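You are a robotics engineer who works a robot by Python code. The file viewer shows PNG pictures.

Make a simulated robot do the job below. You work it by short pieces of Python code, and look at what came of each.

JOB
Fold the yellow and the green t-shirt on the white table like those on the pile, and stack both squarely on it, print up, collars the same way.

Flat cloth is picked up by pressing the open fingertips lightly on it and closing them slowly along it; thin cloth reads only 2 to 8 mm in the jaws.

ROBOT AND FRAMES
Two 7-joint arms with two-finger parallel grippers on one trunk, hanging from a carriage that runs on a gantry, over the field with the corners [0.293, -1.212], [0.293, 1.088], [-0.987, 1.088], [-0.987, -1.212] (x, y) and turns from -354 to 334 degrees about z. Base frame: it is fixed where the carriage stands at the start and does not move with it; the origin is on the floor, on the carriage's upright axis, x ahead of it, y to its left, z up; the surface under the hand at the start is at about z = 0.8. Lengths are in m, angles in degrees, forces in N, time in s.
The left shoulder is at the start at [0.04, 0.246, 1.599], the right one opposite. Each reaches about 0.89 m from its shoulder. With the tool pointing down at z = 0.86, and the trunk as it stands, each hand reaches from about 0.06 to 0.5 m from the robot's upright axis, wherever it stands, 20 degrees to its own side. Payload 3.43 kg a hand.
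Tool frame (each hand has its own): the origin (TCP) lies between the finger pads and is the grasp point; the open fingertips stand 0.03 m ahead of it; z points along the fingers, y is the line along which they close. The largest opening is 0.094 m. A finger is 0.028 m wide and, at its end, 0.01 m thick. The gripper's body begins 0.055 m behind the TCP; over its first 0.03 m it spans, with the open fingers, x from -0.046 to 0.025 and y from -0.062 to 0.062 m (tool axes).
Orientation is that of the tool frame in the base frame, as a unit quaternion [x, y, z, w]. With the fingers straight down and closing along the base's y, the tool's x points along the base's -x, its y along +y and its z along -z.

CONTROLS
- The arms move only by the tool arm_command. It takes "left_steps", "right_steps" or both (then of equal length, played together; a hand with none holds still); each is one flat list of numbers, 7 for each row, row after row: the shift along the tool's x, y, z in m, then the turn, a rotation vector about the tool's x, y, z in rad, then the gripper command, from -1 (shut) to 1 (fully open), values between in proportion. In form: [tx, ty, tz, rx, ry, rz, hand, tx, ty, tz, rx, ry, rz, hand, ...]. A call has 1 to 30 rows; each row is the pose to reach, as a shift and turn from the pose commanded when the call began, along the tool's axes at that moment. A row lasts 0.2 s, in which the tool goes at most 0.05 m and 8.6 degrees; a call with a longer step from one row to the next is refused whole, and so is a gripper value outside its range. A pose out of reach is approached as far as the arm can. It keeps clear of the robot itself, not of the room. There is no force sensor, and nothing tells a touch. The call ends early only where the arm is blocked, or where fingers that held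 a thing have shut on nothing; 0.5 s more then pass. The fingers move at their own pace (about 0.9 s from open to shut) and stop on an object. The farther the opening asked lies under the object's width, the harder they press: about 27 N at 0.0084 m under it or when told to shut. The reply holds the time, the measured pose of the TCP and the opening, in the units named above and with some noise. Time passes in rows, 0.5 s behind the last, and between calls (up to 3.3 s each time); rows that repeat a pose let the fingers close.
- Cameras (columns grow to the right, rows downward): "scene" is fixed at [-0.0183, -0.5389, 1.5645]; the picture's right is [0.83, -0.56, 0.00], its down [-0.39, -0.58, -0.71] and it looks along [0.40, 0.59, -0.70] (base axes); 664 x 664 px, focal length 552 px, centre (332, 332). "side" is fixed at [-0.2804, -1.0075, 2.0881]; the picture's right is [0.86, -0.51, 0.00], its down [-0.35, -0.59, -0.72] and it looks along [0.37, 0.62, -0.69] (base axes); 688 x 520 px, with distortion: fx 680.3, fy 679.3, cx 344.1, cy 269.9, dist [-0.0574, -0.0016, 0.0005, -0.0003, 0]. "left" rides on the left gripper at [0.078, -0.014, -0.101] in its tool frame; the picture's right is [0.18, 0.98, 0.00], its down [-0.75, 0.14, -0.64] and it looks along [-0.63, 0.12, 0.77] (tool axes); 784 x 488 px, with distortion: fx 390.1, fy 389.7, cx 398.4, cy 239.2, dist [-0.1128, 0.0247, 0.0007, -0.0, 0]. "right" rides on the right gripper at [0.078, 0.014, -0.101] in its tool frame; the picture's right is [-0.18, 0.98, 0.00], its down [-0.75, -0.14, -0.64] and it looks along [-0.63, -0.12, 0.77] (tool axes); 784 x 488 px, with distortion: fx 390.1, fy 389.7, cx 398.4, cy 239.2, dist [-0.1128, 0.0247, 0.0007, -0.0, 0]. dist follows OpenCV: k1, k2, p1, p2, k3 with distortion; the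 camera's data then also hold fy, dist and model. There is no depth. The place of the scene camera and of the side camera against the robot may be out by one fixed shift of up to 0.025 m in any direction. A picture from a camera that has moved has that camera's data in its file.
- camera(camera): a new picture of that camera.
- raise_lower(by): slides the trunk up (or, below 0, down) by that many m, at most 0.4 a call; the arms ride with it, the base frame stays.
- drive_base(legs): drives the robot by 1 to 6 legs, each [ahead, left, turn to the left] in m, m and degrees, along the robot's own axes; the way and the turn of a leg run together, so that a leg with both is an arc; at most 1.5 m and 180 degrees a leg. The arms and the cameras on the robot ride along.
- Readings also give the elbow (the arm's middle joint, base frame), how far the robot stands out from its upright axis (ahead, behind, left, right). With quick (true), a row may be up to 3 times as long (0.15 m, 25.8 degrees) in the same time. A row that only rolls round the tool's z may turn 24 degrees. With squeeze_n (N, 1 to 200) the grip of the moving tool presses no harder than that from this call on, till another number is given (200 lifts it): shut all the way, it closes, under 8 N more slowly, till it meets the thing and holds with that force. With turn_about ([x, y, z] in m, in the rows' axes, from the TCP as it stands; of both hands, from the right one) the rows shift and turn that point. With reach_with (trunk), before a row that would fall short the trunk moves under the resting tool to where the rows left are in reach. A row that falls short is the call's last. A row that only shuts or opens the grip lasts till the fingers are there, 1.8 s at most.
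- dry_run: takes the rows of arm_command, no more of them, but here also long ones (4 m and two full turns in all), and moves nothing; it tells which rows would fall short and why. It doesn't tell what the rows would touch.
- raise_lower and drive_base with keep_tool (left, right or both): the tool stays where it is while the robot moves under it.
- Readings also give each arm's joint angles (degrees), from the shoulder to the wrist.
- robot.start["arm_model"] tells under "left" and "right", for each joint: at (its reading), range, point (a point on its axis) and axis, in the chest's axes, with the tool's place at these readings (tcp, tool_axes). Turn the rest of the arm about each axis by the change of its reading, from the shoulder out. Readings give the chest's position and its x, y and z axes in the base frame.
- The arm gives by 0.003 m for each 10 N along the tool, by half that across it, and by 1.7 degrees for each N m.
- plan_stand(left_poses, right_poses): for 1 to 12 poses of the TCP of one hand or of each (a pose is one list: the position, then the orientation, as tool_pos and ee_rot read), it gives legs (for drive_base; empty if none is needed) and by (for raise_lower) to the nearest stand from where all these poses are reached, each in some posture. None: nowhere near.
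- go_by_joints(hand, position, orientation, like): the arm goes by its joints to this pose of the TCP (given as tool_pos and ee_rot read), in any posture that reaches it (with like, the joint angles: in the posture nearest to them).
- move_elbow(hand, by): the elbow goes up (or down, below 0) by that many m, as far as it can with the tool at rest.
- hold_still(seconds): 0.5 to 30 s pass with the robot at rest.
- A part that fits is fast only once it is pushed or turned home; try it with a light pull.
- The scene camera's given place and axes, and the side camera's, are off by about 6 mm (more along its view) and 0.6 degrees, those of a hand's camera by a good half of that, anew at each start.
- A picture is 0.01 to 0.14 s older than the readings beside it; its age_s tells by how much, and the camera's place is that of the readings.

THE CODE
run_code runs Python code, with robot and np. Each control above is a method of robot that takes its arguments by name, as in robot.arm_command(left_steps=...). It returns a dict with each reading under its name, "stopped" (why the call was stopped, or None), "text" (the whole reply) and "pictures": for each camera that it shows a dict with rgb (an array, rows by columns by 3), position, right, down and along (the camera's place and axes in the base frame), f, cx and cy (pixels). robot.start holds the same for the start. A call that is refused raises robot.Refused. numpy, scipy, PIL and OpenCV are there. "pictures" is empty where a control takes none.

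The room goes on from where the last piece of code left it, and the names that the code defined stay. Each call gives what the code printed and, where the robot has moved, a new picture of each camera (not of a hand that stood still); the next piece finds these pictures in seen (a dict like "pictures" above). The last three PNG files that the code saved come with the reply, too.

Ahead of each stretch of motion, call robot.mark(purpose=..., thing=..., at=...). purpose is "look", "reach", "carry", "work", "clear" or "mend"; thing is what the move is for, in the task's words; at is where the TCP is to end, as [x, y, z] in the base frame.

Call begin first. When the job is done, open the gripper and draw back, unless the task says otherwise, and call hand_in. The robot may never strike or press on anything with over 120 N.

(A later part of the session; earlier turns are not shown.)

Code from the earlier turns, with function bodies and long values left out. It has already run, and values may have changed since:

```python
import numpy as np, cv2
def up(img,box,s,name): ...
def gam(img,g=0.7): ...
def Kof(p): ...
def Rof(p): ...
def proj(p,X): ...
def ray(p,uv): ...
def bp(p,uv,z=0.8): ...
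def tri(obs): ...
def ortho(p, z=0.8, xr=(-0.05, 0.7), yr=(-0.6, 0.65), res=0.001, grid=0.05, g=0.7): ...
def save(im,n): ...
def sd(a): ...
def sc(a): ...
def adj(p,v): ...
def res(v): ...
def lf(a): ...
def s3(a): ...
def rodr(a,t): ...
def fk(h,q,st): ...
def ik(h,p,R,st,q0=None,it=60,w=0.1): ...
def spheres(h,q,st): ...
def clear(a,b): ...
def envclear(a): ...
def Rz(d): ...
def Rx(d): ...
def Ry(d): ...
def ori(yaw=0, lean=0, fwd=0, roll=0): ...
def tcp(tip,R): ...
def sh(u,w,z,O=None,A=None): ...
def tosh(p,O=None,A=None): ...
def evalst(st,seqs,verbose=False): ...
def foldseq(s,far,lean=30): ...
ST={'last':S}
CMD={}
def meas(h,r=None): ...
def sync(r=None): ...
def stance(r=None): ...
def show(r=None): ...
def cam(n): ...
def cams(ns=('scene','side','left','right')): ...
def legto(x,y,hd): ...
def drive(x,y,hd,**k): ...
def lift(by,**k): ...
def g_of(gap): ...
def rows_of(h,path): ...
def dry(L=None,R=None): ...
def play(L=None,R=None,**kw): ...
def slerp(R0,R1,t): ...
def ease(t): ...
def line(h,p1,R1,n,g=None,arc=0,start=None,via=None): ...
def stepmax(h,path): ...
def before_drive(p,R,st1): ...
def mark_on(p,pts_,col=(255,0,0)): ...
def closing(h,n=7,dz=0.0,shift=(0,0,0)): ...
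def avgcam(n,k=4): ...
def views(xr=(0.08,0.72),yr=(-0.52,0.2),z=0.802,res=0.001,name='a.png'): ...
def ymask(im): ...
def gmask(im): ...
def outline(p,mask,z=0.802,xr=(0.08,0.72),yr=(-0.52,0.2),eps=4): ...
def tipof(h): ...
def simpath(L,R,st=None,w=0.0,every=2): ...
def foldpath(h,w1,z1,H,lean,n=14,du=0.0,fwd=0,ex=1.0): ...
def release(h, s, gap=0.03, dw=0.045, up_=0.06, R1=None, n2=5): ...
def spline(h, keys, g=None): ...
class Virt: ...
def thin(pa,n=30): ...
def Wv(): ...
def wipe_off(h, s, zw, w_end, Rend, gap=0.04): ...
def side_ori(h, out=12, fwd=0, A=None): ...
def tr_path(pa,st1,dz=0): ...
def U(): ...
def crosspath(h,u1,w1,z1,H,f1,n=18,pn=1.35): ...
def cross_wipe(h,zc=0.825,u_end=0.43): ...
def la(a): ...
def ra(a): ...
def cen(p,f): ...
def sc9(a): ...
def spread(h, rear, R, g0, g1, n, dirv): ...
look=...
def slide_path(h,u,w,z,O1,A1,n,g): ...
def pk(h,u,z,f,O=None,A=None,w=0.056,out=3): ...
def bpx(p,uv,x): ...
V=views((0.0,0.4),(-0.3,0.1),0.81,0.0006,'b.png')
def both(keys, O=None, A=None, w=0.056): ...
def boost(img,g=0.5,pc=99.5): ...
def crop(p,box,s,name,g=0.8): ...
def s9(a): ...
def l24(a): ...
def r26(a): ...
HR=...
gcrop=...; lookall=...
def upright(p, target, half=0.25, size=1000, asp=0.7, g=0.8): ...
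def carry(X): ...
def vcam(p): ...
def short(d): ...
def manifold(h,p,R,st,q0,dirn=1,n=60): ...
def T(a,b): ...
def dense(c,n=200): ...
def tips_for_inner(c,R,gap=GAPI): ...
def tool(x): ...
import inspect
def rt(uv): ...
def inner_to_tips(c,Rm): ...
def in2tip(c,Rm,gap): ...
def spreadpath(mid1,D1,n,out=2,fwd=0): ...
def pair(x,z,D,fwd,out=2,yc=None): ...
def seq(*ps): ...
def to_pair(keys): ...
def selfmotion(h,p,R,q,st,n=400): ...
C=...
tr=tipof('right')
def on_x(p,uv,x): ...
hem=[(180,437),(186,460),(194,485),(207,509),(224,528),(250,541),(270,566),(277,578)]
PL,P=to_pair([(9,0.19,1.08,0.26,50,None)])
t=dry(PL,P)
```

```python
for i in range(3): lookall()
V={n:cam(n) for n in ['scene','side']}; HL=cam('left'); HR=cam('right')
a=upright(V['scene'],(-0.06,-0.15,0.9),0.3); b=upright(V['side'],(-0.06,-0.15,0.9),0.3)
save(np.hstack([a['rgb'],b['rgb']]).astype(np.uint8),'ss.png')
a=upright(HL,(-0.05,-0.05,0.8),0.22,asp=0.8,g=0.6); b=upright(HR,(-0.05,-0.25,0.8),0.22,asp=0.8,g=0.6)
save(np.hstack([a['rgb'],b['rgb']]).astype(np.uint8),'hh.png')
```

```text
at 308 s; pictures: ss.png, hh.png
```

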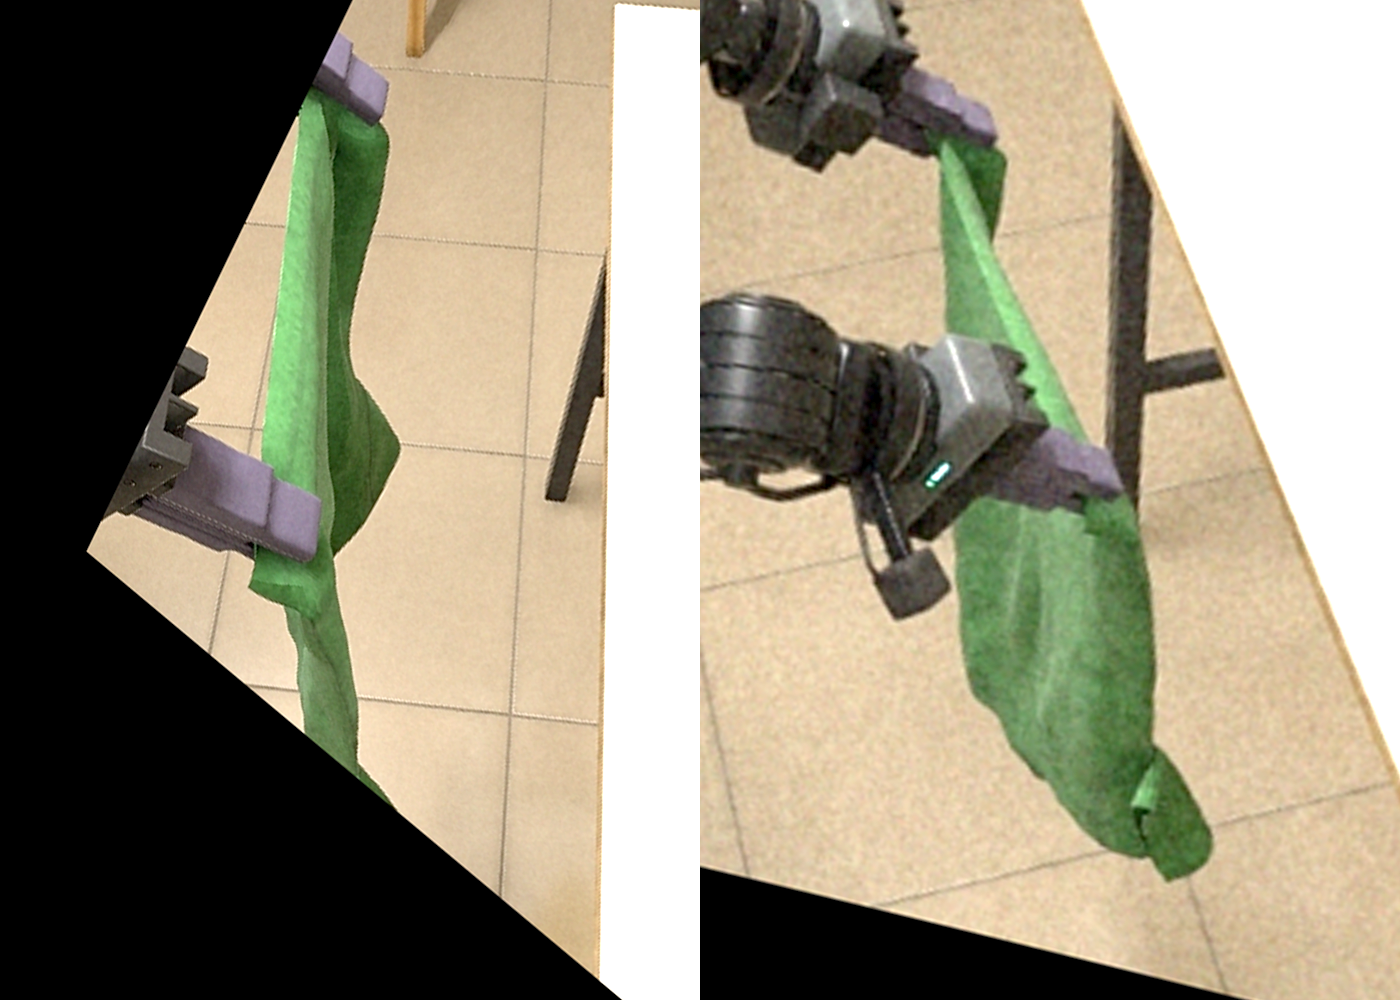

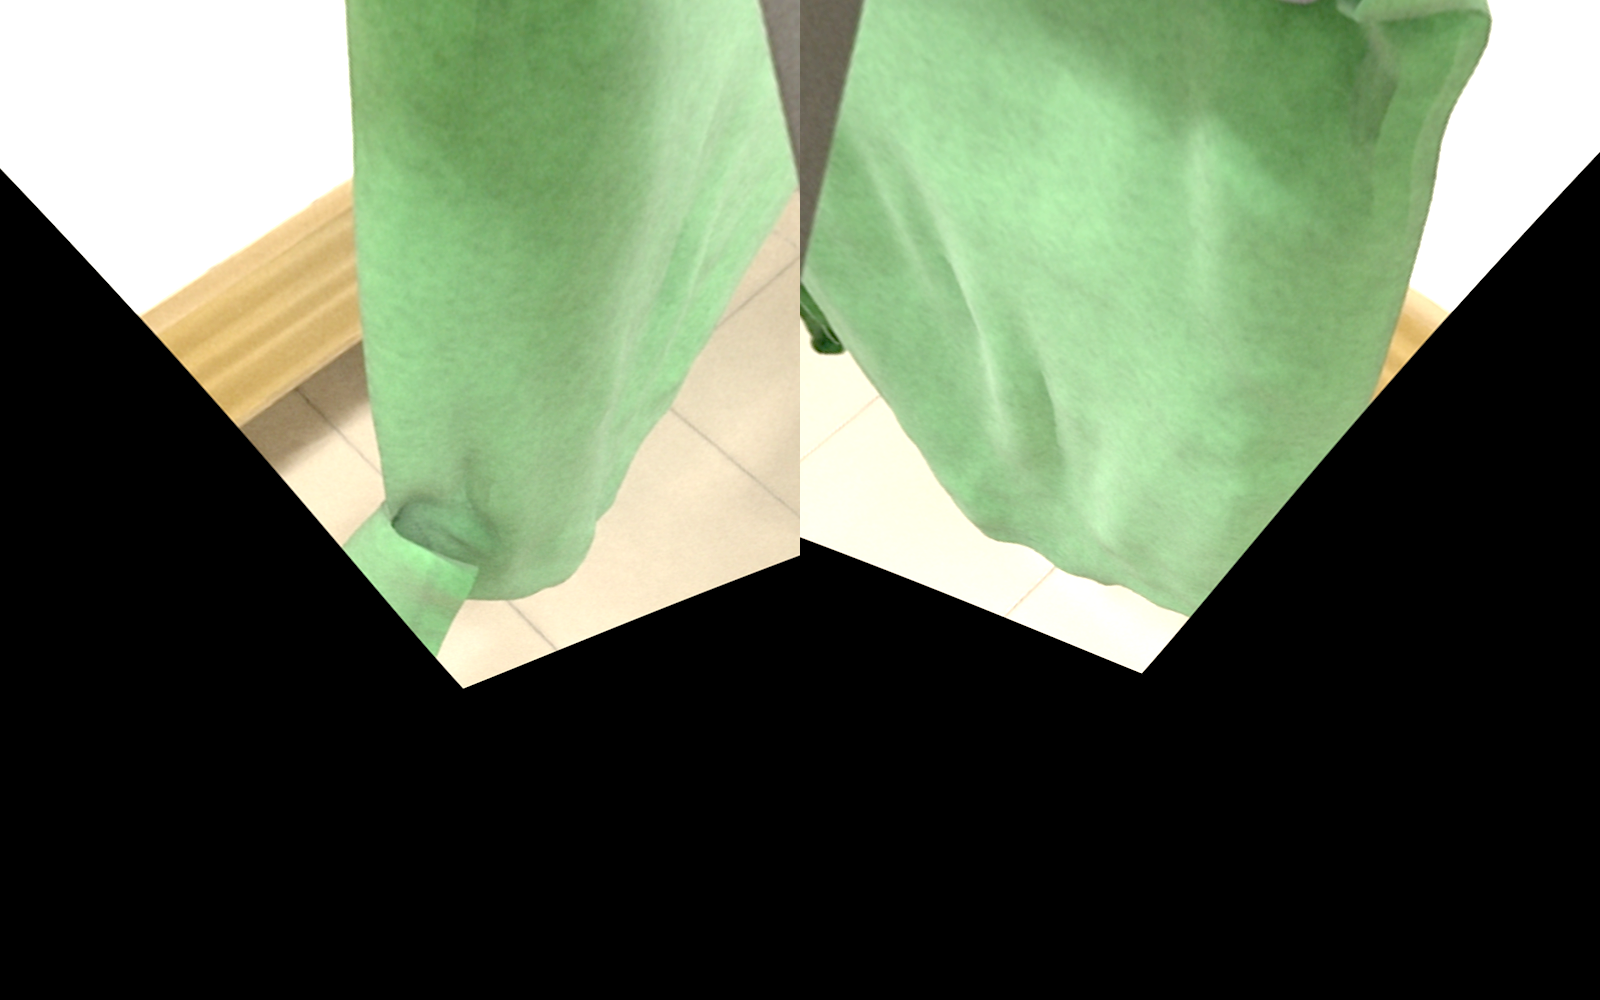

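```python
PL,P=to_pair([(11,-0.10,0.895,0.262,0,None)])
t=dry(PL,P); print(t,stepmax('left',PL)); simpath(PL,P,every=5)
print(evalst(np.array([0.05,-0.15,0,1.437]),seq(pair(0.42,0.895,0.262,0),pair(0.49,0.84,0.262,-5),pair(0.55,0.815,0.262,-8),pair(0.58,0.815,0.262,0)),True))
```

```text
left hand would fall short: row 5, 6, 7, 8, 9, 10, 11 (row 5: the arm would meet the robot's body; short by 0.016 m and 5.0 degrees; another posture of the arm reaches the last pose; with reach_with the robot looks for a place from which the rows are in reach)
right hand would fall short: row 5, 6, 7, 8, 9, 10, 11 (row 5: the arm would meet the robot's body; short by 0.019 m and 5.0 degrees; another posture of the arm reaches the last pose; with reach_with the robot looks for a place from which the rows are in reach) (np.float64(0.017), np.float64(4.6))
1  l q[-14, 8, -43, 134, 73, -58, -130] e0.000 elb[-0.49, 0.12, 1.1] env0.476 r q[-14, 7, -42, 134, 73, -58, -131] e0.000 elb[-0.49, -0.41, 1.1] env0.475 clr 0.094
6  l q[-11, -21, -19, 119, 82, -63, -170] e0.046 elb[-0.46, -0.04, 1.12] env0.464 r q[-10, -21, -19, 119, 82, -63, -170] e0.050 elb[-0.46, -0.26, 1.12] env0.462 clr 0.053
11  l q[-2, 7, -31, 103, 44, -99, -102] e0.000 elb[-0.42, 0.12, 1.1] env0.466 r q[-3, 7, -31, 103, 44, -99, -102] e0.000 elb[-0.42, -0.42, 1.1] env0.466 clr 0.148
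0 left [ -8.   1. -17. 106.   1. -97. -74.] 0.0 elbow [0.07 0.09 1.1 ]
0 right [ -8.   1. -17. 106.   1. -97. -74.] 0.0 elbow [ 0.07 -0.39  1.1 ]
   clear 0.17
1 left [  6.  -4. -10.  81.  -5. -92. -74.] 0.0 elbow [0.16 0.07 1.11]
1 right [  6.  -4. -10.  81.  -5. -92. -74.] 0.0 elbow [ 0.16 -0.37  1.11]
   clear 0.17
2 left [ 22.  -5.  -7.  56. -16. -86. -66.] 0.0 elbow [0.24 0.06 1.14]
2 right [ 22.  -5.  -7.  56. -16. -86. -66.] 0.0 elbow [ 0.24 -0.36  1.14]
   clear 0.17
3 left [ 22.  -2. -11.  56. -20. -78. -59.] 0.0 elbow [0.25 0.08 1.14]
3 right [ 22.  -2. -11.  56. -20. -78. -59.] 0.0 elbow [ 0.25 -0.38  1.14]
   clear 0.17
[ 0.     0.17   0.045 17.829]
at 308 s; pictures: scene, side
```

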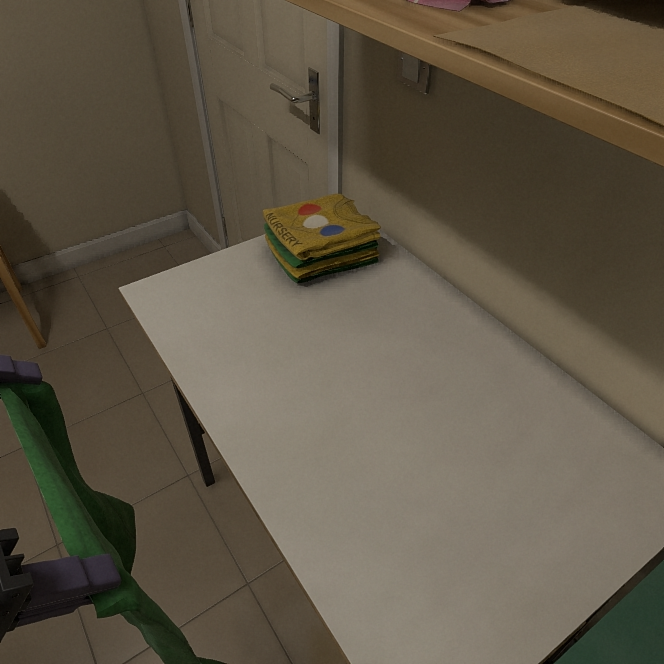

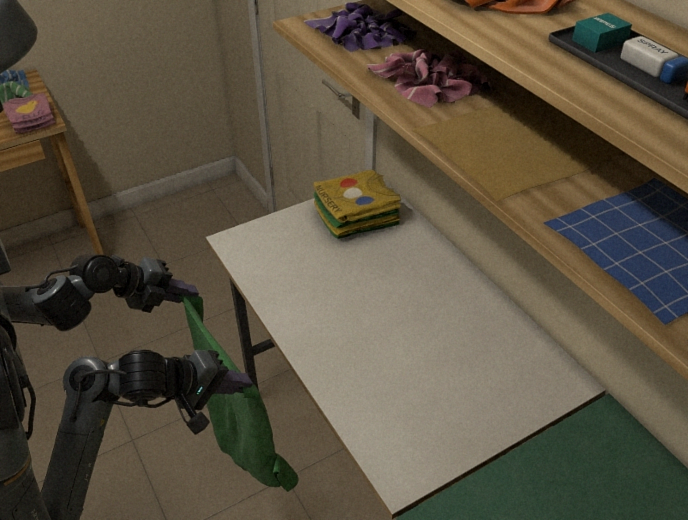

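```python
cands={'a':[(5,-0.01,0.98,0.262,42,None),(8,-0.06,0.89,0.262,0,None)],
       'b':[(5,-0.03,0.95,0.262,45,None),(8,-0.07,0.88,0.262,0,None)],
       'c':[(5,0.03,1.0,0.262,38,None),(7,-0.03,0.89,0.262,0,None)],
       'd':[(6,0.0,0.93,0.262,42,None),(7,-0.06,0.87,0.262,0,None)]}
for k,c in cands.items():
    PL,P=to_pair(c); print(k,dry(PL,P)[:200],stepmax('left',PL)); simpath(PL,P,every=4)
```

```text
a every row is in reach (np.float64(0.028), np.float64(5.3))
1  l q[-11, 15, -45, 131, 64, -57, -114] e0.000 elb[-0.47, 0.16, 1.11] env0.466 r q[-11, 14, -44, 131, 64, -57, -115] e0.000 elb[-0.47, -0.46, 1.1] env0.465 clr 0.126
5  l q[-7, 18, -38, 117, 36, -62, -84] e0.000 elb[-0.45, 0.18, 1.11] env0.454 r q[-7, 18, -38, 117, 36, -61, -85] e0.000 elb[-0.45, -0.48, 1.11] env0.454 clr 0.170
9  l q[-4, 7, -25, 107, 15, -80, -79] e0.000 elb[-0.43, 0.13, 1.1] env0.451 r q[-5, 7, -25, 107, 15, -80, -80] e0.000 elb[-0.43, -0.43, 1.1] env0.451 clr 0.170
13  l q[-1, 0, -17, 98, 10, -96, -82] e0.000 elb[-0.41, 0.08, 1.1] env0.434 r q[-1, 0, -17, 98, 10, -96, -82] e0.000 elb[-0.41, -0.38, 1.1] env0.434 clr 0.170
b every row is in reach (np.float64(0.034), np.float64(5.6))
1  l q[-12, 17, -46, 130, 62, -55, -109] e0.000 elb[-0.48, 0.18, 1.11] env0.476 r q[-12, 17, -45, 130, 62, -55, -110] e0.000 elb[-0.48, -0.47, 1.11] env0.475 clr 0.138
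5  l q[-9, 23, -43, 114, 37, -53, -79] e0.000 elb[-0.46, 0.21, 1.12] env0.493 r q[-10, 22, -42, 114, 37, -53, -79] e0.000 elb[-0.46, -0.5, 1.12] env0.493 clr 0.170
9  l q[-7, 11, -27, 107, 8, -74, -69] e0.000 elb[-0.45, 0.15, 1.1] env0.484 r q[-7, 11, -27, 107, 9, -74, -70] e0.000 elb[-0.45, -0.45, 1.1] env0.484 clr 0.170
13  l q[-3, -1, -15, 98, -1, -95, -74] e0.000 elb[-0.42, 0.08, 1.1] env0.448 r q[-3, -1, -15, 98, -1, -95, -75] e0.000 elb[-0.42, -0.38, 1.1] env0.448 clr 0.170
c every row is in reach (np.float64(0.034), np.float64(5.4))
1  l q[-8, 12, -43, 130, 66, -60, -118] e0.000 elb[-0.46, 0.15, 1.1] env0.450 r q[-9, 11, -42, 130, 66, -60, -119] e0.000 elb[-0.46, -0.44, 1.1] env0.449 clr 0.115
5  l q[-2, 10, -31, 113, 32, -70, -91] e0.000 elb[-0.42, 0.14, 1.1] env0.401 r q[-2, 10, -31, 113, 33, -70, -91] e0.000 elb[-0.42, -0.44, 1.1] env0.401 clr 0.170
9  l q[3, 2, -21, 100, 19, -86, -88] e0.000 elb[-0.38, 0.1, 1.1] env0.401 r q[3, 2, -21, 100, 19, -86, -88] e0.000 elb[-0.38, -0.4, 1.1] env0.401 clr 0.170
12  l q[4, -2, -18, 92, 15, -96, -88] e0.000 elb[-0.38, 0.08, 1.1] env0.408 r q[4, -1, -18, 93, 16, -96, -88] e0.000 elb[-0.38, -0.38, 1.1] env0.408 clr 0.170
d every row is in reach (np.float64(0.037), np.float64(6.0))
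1  l q[-10, 17, -45, 129, 61, -57, -109] e0.000 elb[-0.47, 0.18, 1.11] env0.469 r q[-11, 16, -44, 130, 61, -57, -110] e0.000 elb[-0.47, -0.47, 1.11] env0.467 clr 0.138
5  l q[-6, 20, -39, 111, 30, -55, -76] e0.000 elb[-0.44, 0.19, 1.11] env0.470 r q[-7, 19, -38, 111, 30, -55, -77] e0.000 elb[-0.44, -0.49, 1.11] env0.470 clr 0.170
9  l q[-4, 11, -26, 102, 5, -72, -67] e0.000 elb[-0.43, 0.15, 1.1] env0.471 r q[-4, 11, -26, 102, 5, -72, -67] e0.000 elb[-0.43, -0.45, 1.1] env0.471 clr 0.170
13  l q[-2, -2, -13, 95, -7, -93, -70] e0.000 elb[-0.41, 0.08, 1.1] env0.444 r q[-2, -2, -13, 95, -7, -93, -71] e0.000 elb[-0.41, -0.38, 1.1] env0.444 clr 0.170
at 308 s; pictures: scene, side
```

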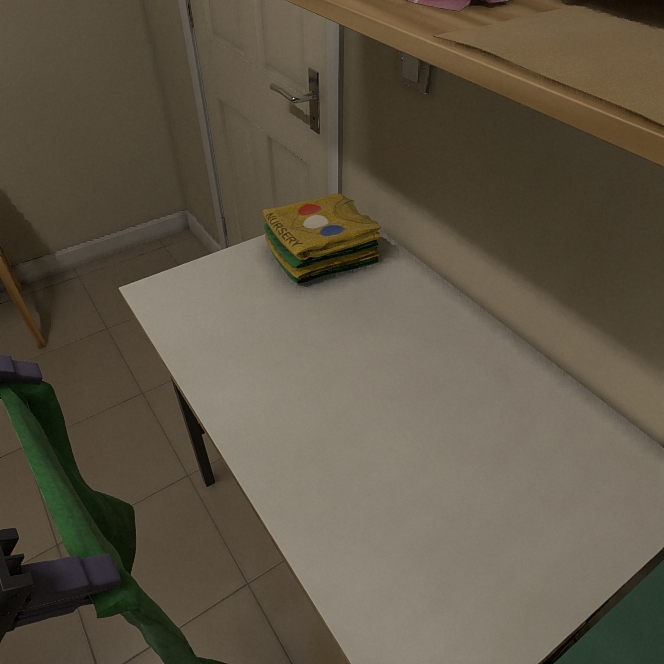

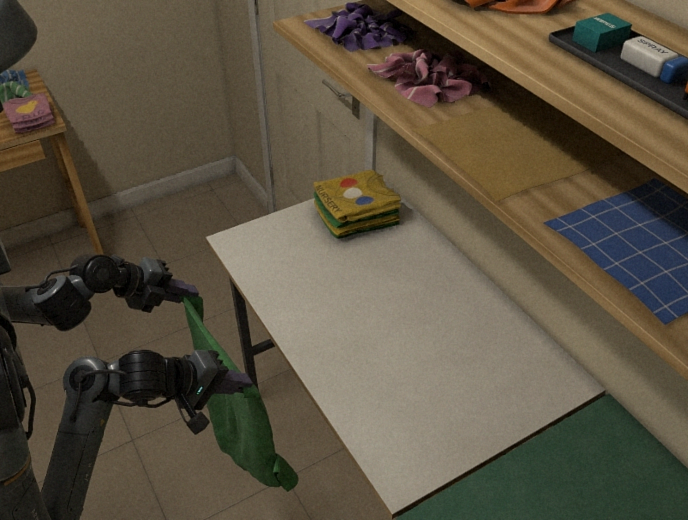

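```python
PL,P=to_pair([(6,-0.035,0.95,0.262,45,None),(8,-0.07,0.88,0.262,0,None)])
t=dry(PL,P); print(t)
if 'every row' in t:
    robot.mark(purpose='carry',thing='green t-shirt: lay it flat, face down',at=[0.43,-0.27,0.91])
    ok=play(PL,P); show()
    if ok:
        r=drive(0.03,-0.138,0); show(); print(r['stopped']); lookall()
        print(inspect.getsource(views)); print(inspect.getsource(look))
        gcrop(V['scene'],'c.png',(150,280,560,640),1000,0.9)
```

```text
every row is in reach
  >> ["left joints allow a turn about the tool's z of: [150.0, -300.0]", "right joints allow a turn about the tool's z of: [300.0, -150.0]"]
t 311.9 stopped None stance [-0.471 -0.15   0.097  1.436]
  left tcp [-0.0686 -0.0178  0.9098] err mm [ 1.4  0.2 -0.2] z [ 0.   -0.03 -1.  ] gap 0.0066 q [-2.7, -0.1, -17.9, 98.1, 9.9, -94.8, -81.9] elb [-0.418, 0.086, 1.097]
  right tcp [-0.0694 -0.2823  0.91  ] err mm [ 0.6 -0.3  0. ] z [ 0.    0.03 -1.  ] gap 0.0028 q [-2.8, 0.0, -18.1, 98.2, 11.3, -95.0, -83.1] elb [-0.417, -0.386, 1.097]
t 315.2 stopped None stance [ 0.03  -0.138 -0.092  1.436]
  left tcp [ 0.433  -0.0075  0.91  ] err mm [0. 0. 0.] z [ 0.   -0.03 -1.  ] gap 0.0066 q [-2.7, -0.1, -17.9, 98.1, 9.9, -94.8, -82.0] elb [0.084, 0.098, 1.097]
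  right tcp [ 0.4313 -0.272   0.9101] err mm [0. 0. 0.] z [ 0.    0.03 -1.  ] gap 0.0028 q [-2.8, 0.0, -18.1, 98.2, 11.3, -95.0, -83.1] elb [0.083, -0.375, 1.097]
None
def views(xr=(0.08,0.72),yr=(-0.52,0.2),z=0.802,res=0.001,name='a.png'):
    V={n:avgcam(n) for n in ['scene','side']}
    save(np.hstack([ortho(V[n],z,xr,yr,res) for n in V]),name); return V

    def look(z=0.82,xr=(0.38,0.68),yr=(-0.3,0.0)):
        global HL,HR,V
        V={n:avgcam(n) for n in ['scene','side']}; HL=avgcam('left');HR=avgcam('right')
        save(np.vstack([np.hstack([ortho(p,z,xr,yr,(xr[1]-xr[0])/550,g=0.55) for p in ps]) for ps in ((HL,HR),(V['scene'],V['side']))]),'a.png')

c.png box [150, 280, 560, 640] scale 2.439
at 316 s; pictures: scene, right, left, side, c.png
```

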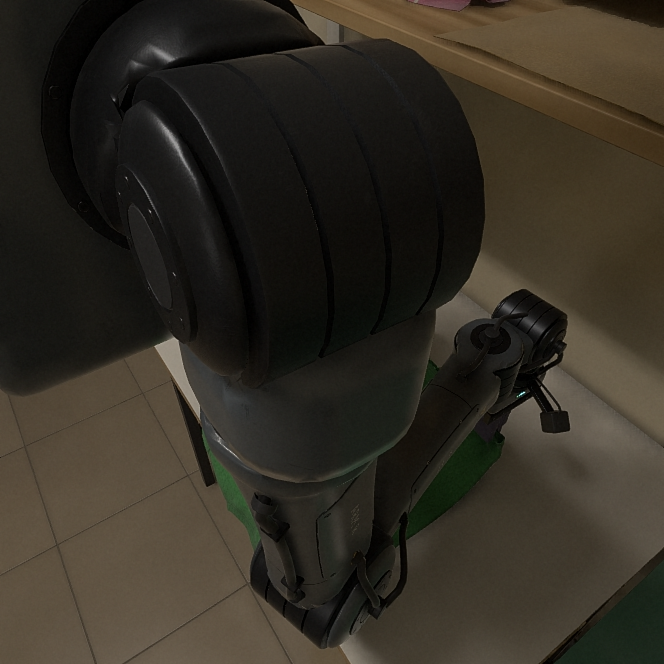

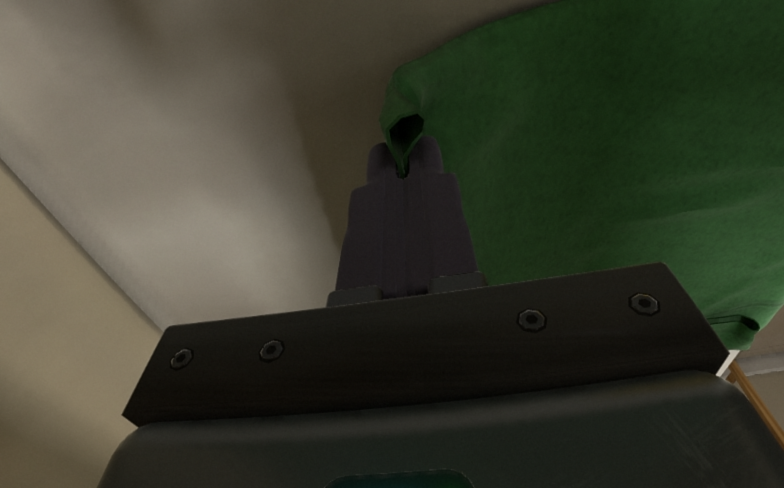

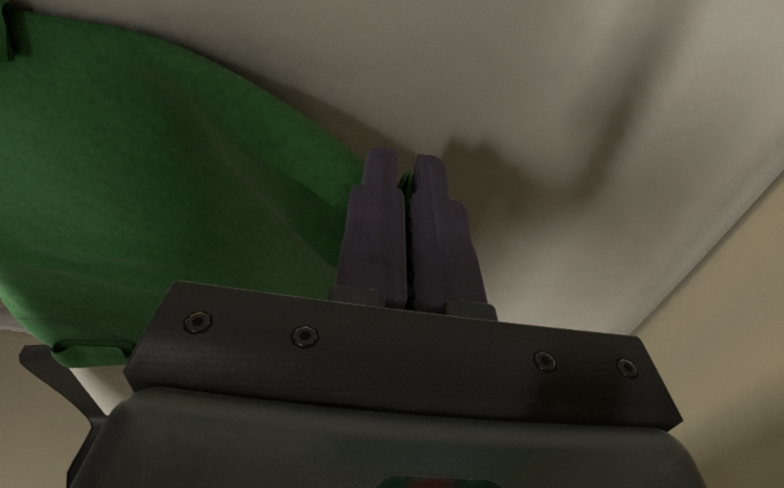

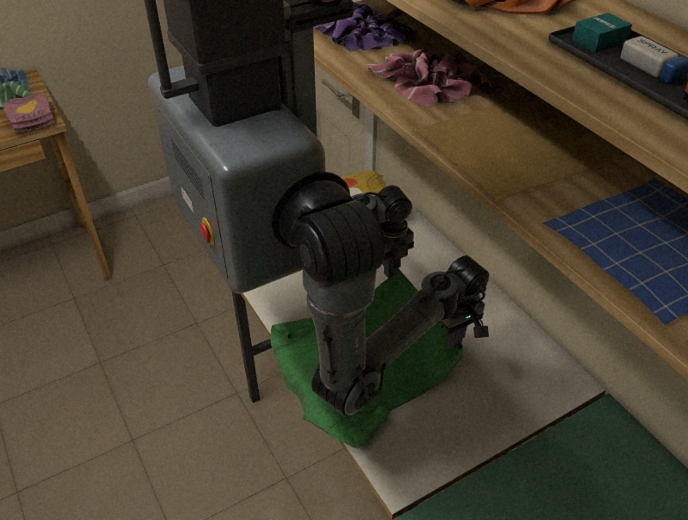

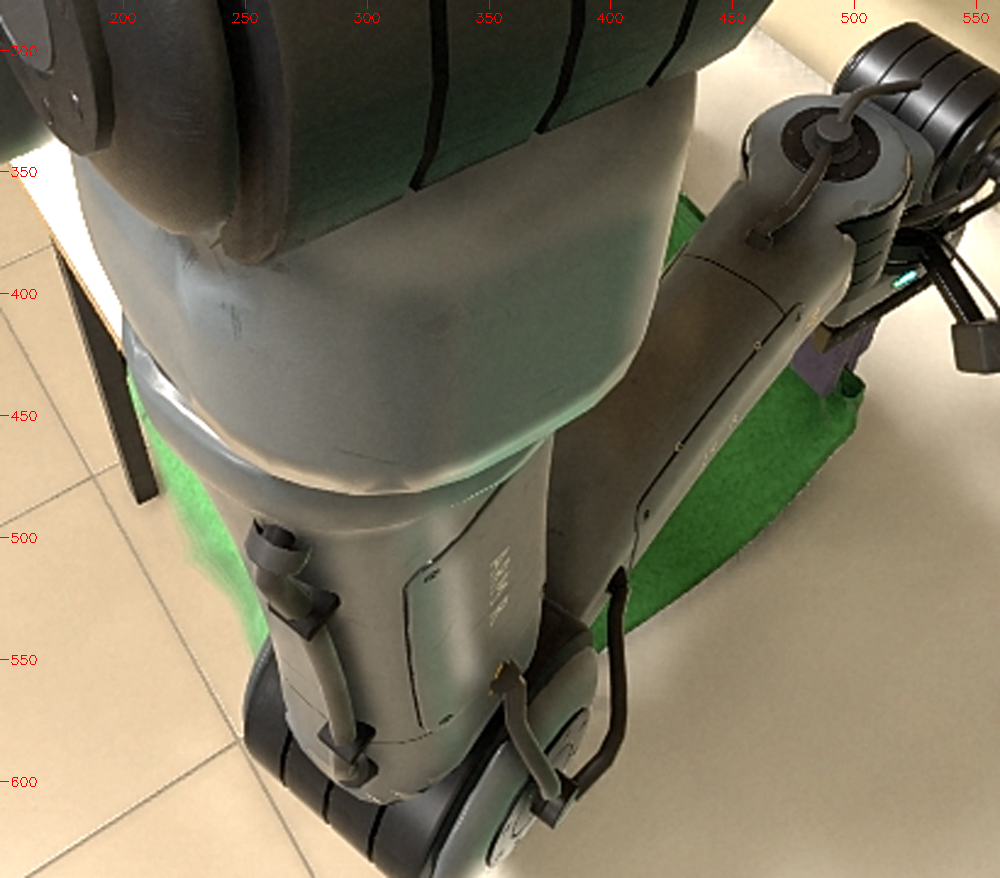

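```python
look(0.805,(0.0,0.55),(-0.42,0.13))
u=proj(V['side'],np.array([[0.2,-0.14,0.8]]))[0].astype(int)
gcrop(V['side'],'d.png',(250,260,490,470),1000,0.9)
```

```text
d.png box [250, 260, 490, 470] scale 4.167
at 316 s; pictures: a.png, d.png
```

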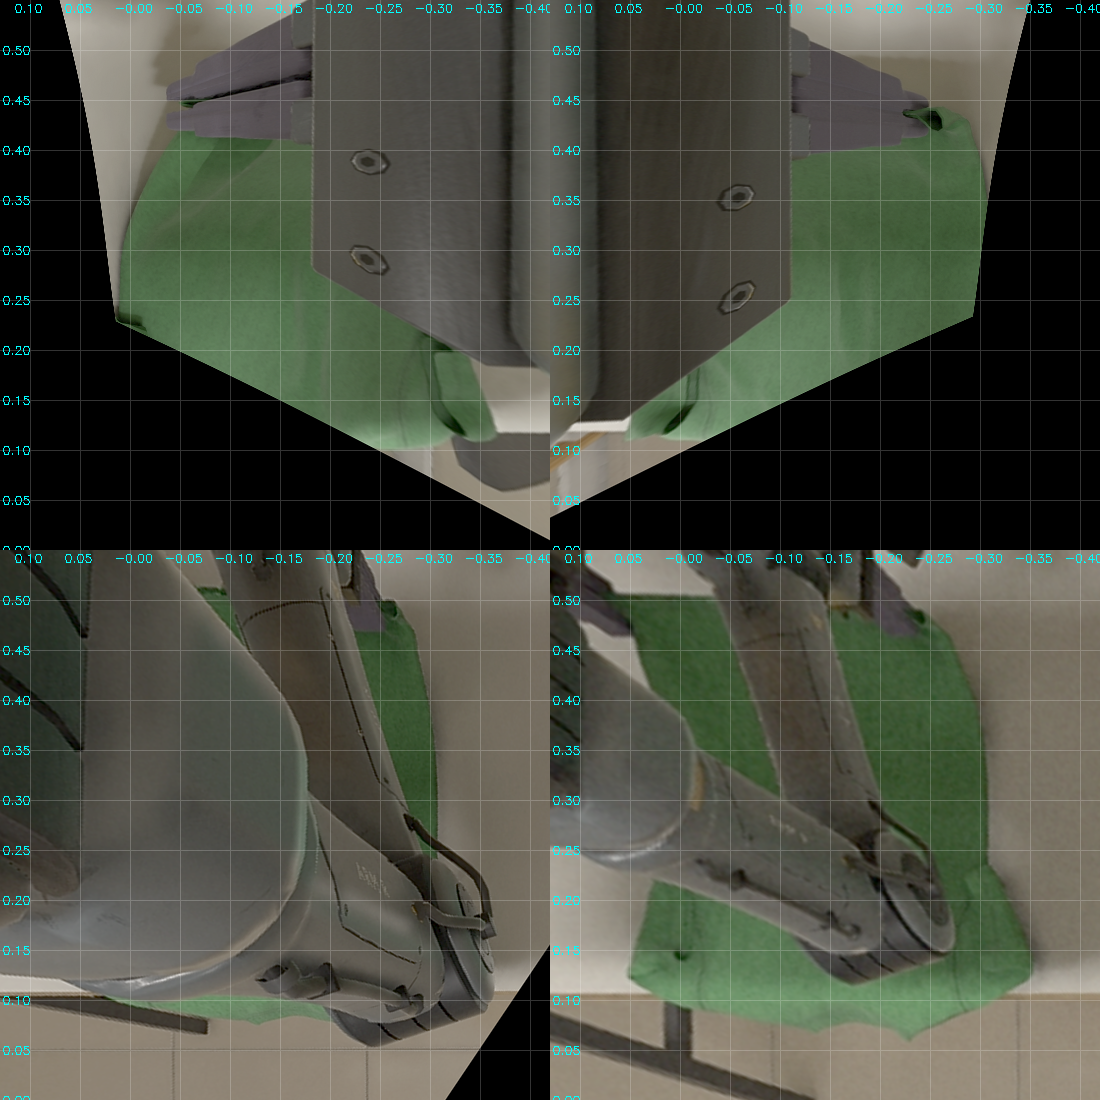

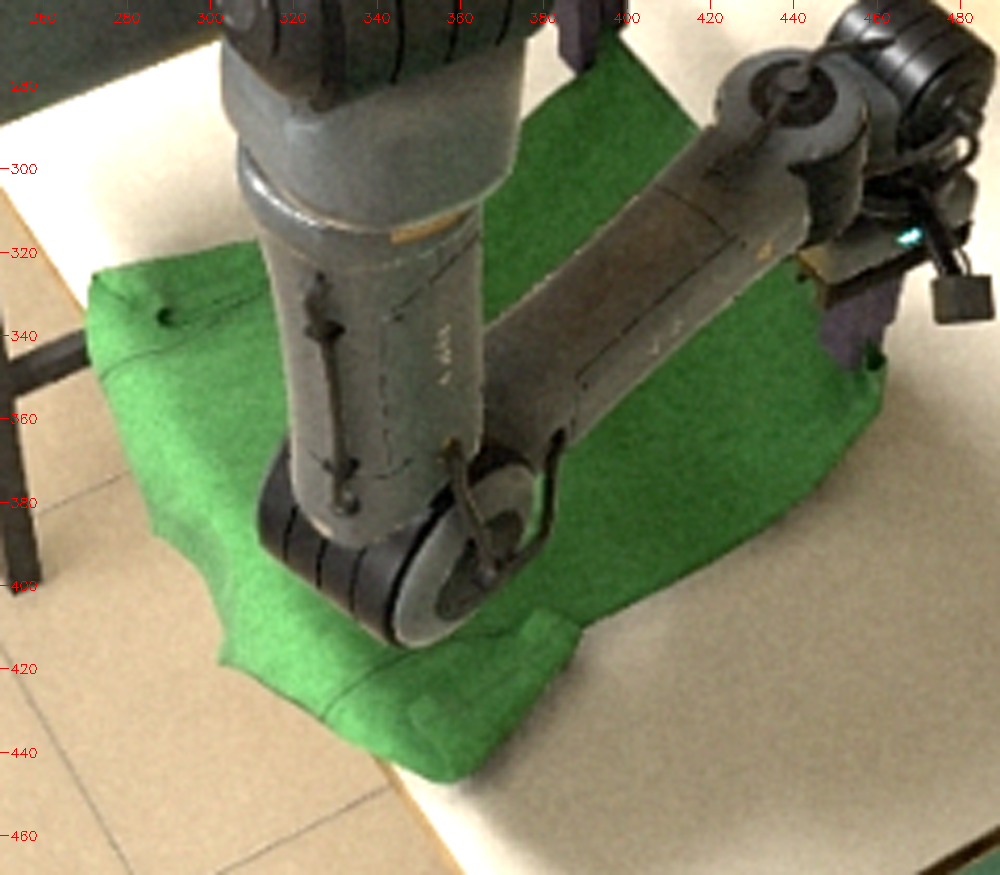

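```python
YC=-0.1398
PL,P=to_pair([(4,0.485,0.845,0.264,-4,None),(4,0.53,0.814,0.264,-8,None)])
with Virt() as v:
    v.add(PL,P)
    QL,Q=to_pair([(2,0.540,0.814,0.264,-8,g_of(0.03)),(2,0.548,0.813,0.264,-7,None),(4,0.592,0.813,0.264,0,None),(4,0.575,0.90,0.27,8,None)])
t=dry(PL+QL,P+Q); print(t)
if 'every row' in t:
    robot.mark(purpose='carry',thing='green t-shirt: lay it flat, face down',at=[float(v) for v in P[-1][0]])
    play(PL,P); show()
    robot.mark(purpose='clear',thing='green t-shirt',at=[float(v) for v in Q[-1][0]])
    play(QL,Q); show()
    look(0.805,(0.1,0.65),(-0.42,0.13))
    gcrop(V['side'],'d.png',(270,240,530,460),1000,0.9)
```

```text
every row is in reach
  >> ["left joints allow a turn about the tool's z of: [240.0, -80.0]", "right joints allow a turn about the tool's z of: [80.0, -240.0]"]
t 318.1 stopped None stance [ 0.03  -0.138 -0.086  1.436]
  left tcp [ 0.534  -0.007   0.8438] err mm [-0.2 -0.2  0.1] z [-0.14 -0.04 -0.99] gap 0.0066 q [20.7, -7.2, -8.0, 57.1, 5.3, -86.3, -85.0] elb [0.219, 0.061, 1.134]
  right tcp [ 0.5338 -0.2725  0.8442] err mm [-0.4  0.3  0.5] z [-0.13  0.03 -0.99] gap 0.0028 q [20.5, -7.2, -8.2, 57.6, 6.5, -86.1, -85.8] elb [0.2169, -0.338, 1.133]
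  >> ["left joints allow a turn about the tool's z of: [240.0, -90.0]", "right joints allow a turn about the tool's z of: [90.0, -240.0]"]
t 321.7 stopped None stance [ 0.031 -0.138 -0.086  1.436]
  left tcp [ 0.57   -0.0043  0.9298] err mm [-0.8 -0.5  0.1] z [ 0.14 -0.04 -0.99] gap 0.0297 q [15.2, -4.0, -12.2, 79.2, 5.1, -86.5, -82.5] elb [0.189, 0.077, 1.119]
  right tcp [ 0.5704 -0.2754  0.9299] err mm [-0.4  0.4  0.2] z [ 0.14  0.03 -0.99] gap 0.0297 q [15.5, -4.0, -12.4, 78.8, 6.2, -86.7, -83.4] elb [0.19, -0.354, 1.119]
d.png box [270, 240, 530, 460] scale 3.846
at 322 s; pictures: scene, right, left, side, a.png, d.png
```

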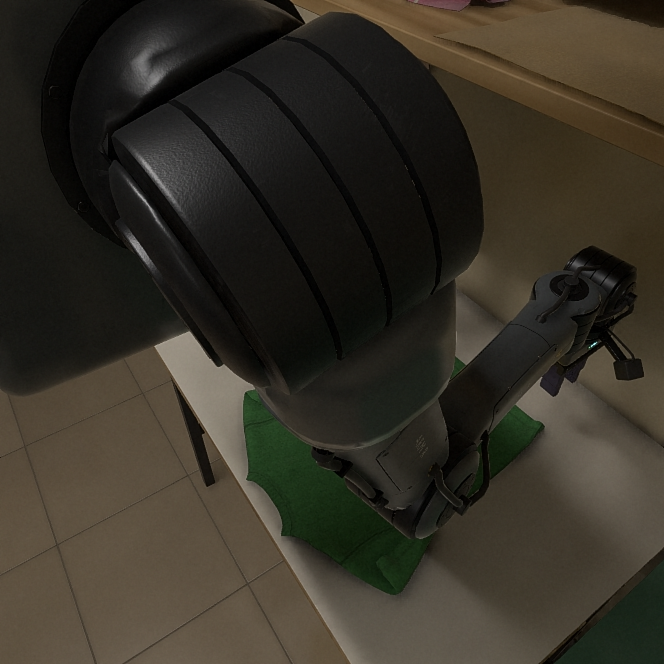

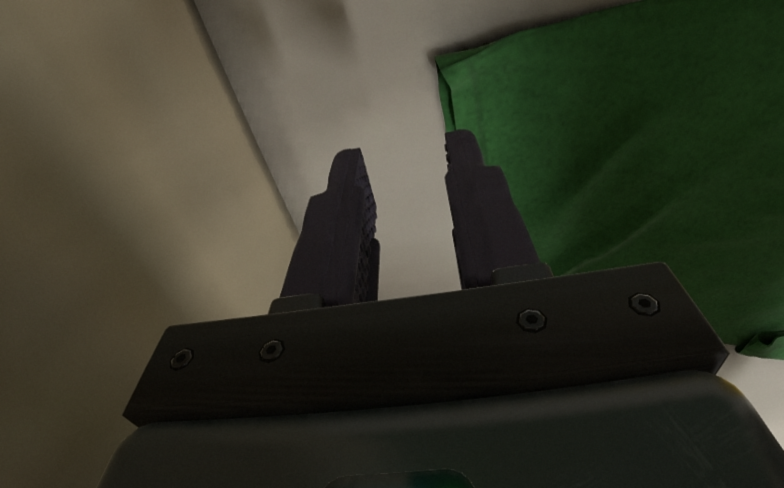

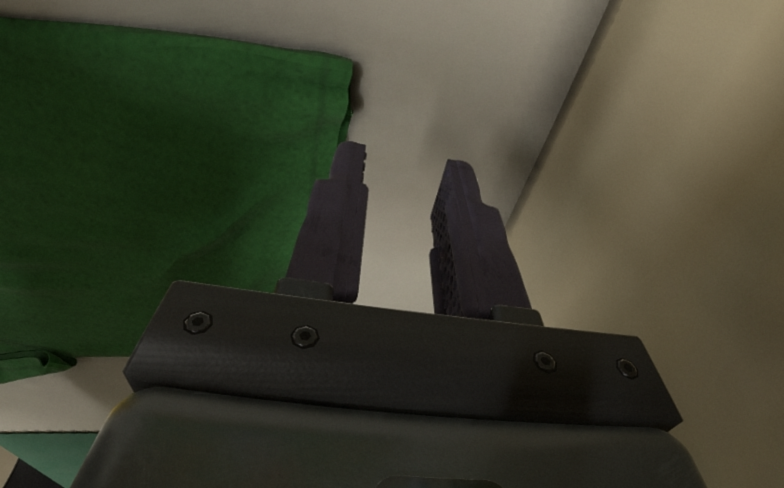

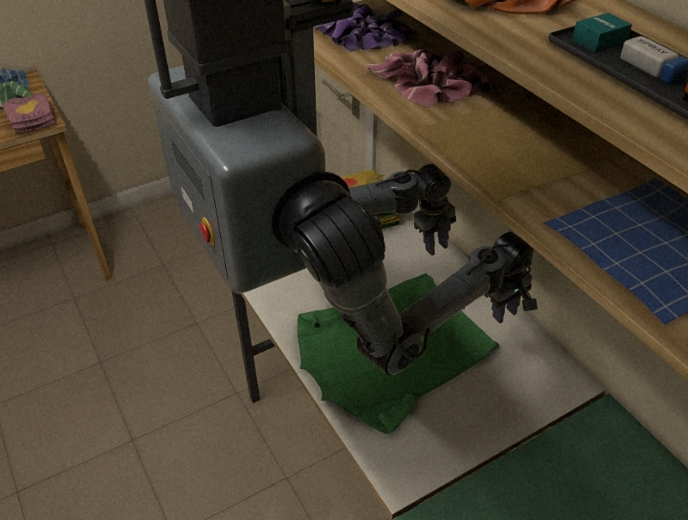

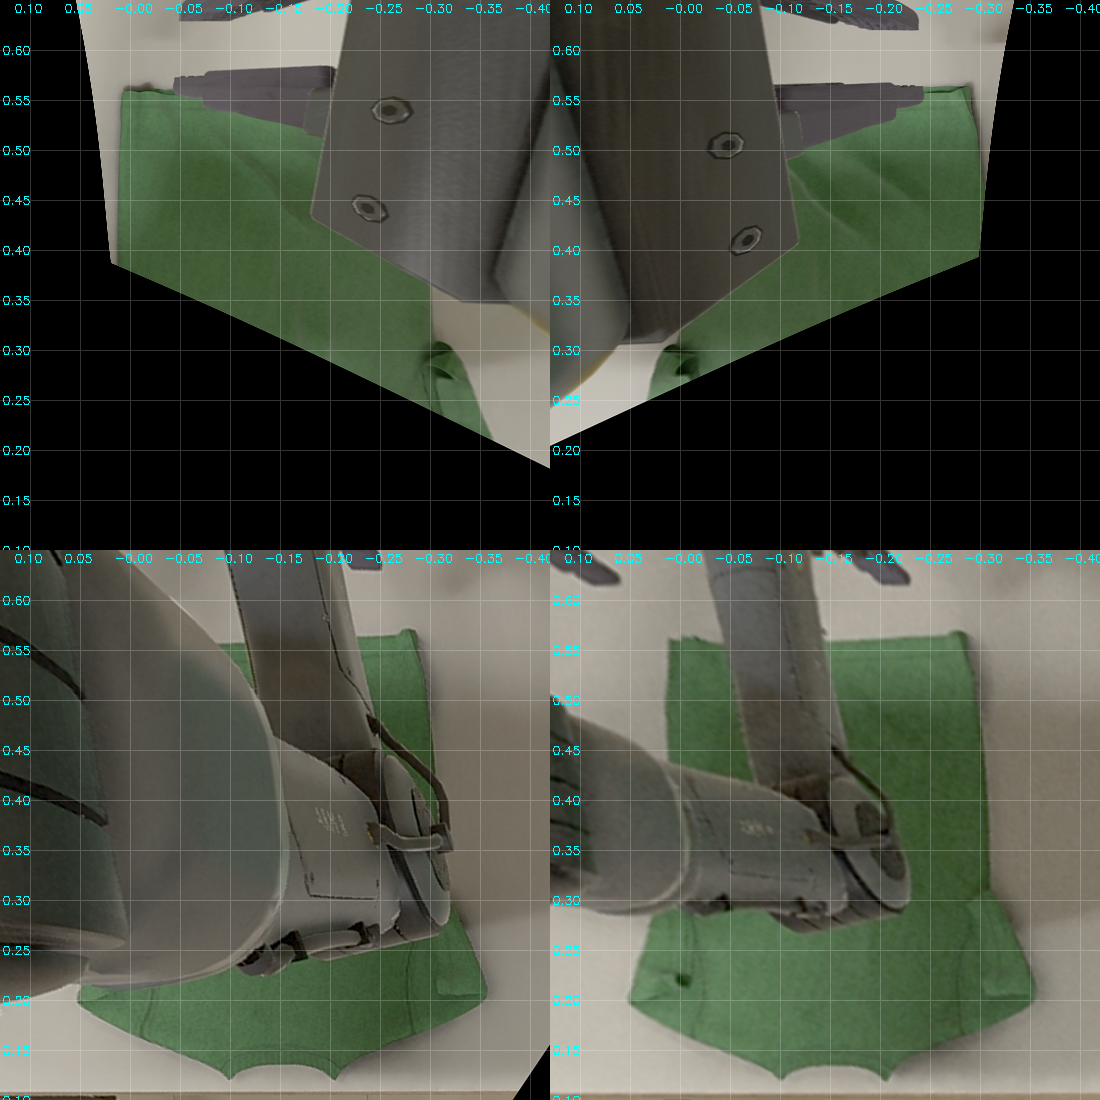

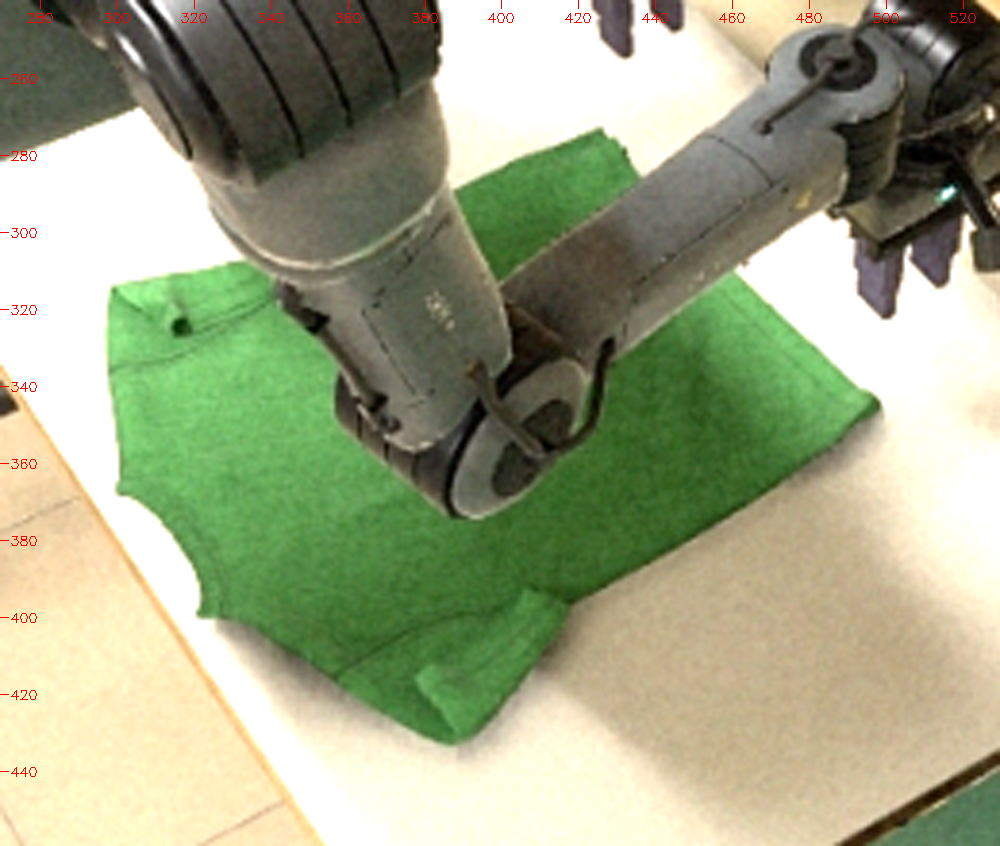

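```python
V={n:avgcam(n,10) for n in ['scene','side']}
gcrop(V['scene'],'c.png',(330,510,450,610),900,0.7)
gcrop(V['scene'],'b.png',(225,370,305,450),700,0.7)
gcrop(V['side'],'d.png',(285,295,365,355),900,0.7)
```

```text
c.png box [330, 510, 450, 610] scale 7.5
b.png box [225, 370, 305, 450] scale 8.75
d.png box [285, 295, 365, 355] scale 11.25
at 322 s; pictures: c.png, b.png, d.png
```

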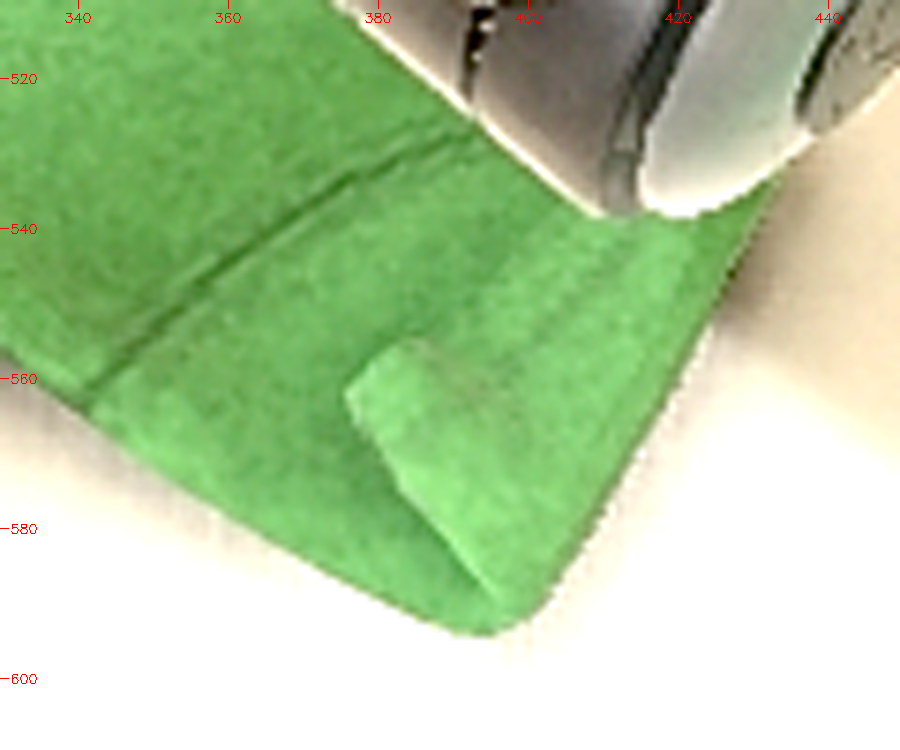

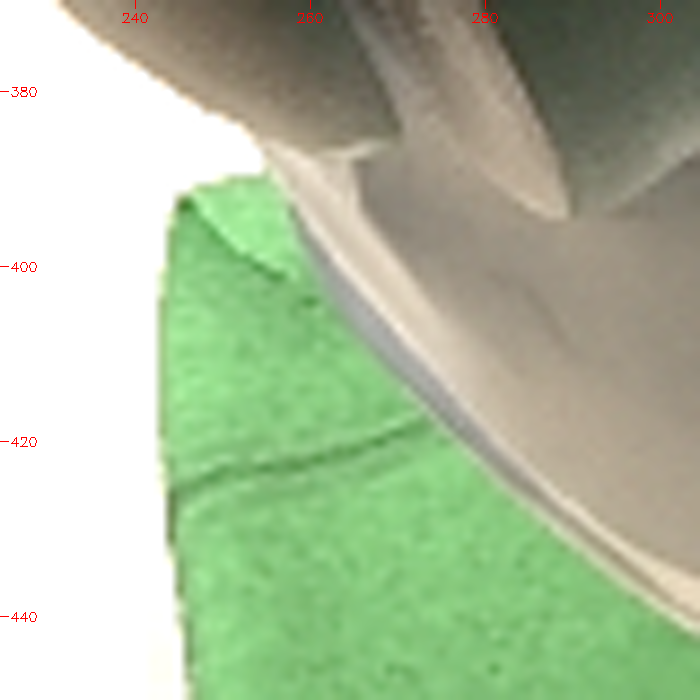

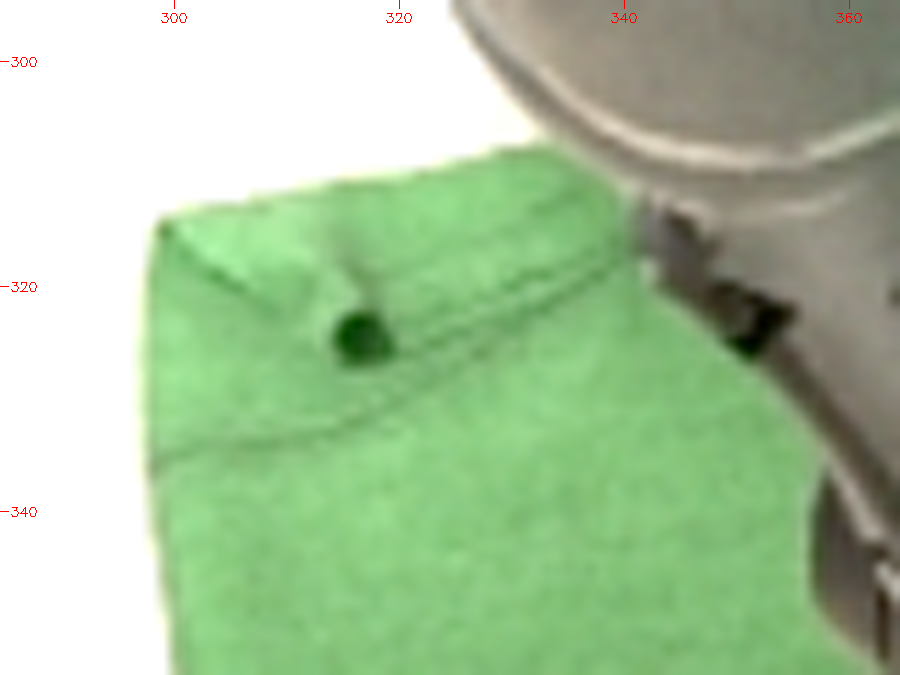

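```python
YO=np.array([0.12,-0.152]); YA=1.2
print(tri([(V['scene'],(380,560)),(V['side'],(380,416))]))
def P_(u,w,z,R): return tcp(sh(u,w,z),R),R
def leftfold_seq(mode):
    L=[];R_=[]
    for t in (0,0.5,1):
        if mode=='u': Rl=side_ori('left',0,0,YA-5+35*t)
        else: Rl=ori(YA-10+35*t)
        L.append(P_(0.105+0.023*t,0.155-0.2*t,0.808+0.01*t+0.07*np.sin(np.pi*t),Rl))
        R_.append(P_(0.42,0.14-0.099*t,0.801+0.015*t+0.027*np.sin(np.pi*t),ori(YA,40*t)))
    return {'left':L,'right':R_}
for mode in 'uw':
    for st in [(0.03,-0.24,30),(0.03,-0.2,25),(0.03,-0.14,20),(0.03,-0.14,30),(0.0,-0.2,25),(0.06,-0.2,30)]:
        print(mode,st,evalst(np.array(st+(1.436,)),leftfold_seq(mode)))
```

```text
(array([ 0.21311964, -0.30845053,  0.8031644 ]), [array([-1.1,  0.4]), array([ 0.7, -0.2])])
u (0.03, -0.24, 30) [ 0.     0.114  0.029 12.438]
u (0.03, -0.2, 25) [ 0.     0.114  0.047 12.928]
u (0.03, -0.14, 20) [ 0.     0.098  0.072 15.25 ]
u (0.03, -0.14, 30) [ 0.     0.079  0.042 17.805]
u (0.0, -0.2, 25) [0.    0.114 0.044 9.518]
u (0.06, -0.2, 30) [ 0.     0.114  0.024 17.179]
w (0.03, -0.24, 30) [ 0.     0.127  0.029 12.438]
w (0.03, -0.2, 25) [ 0.     0.127  0.047 12.928]
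w (0.03, -0.14, 20) [ 0.     0.098  0.072 15.25 ]
w (0.03, -0.14, 30) [ 0.     0.079  0.042 17.792]
w (0.0, -0.2, 25) [0.    0.127 0.044 9.518]
w (0.06, -0.2, 30) [ 0.     0.127  0.024 17.179]
at 322 s; pictures: none, as the robot has not moved
```

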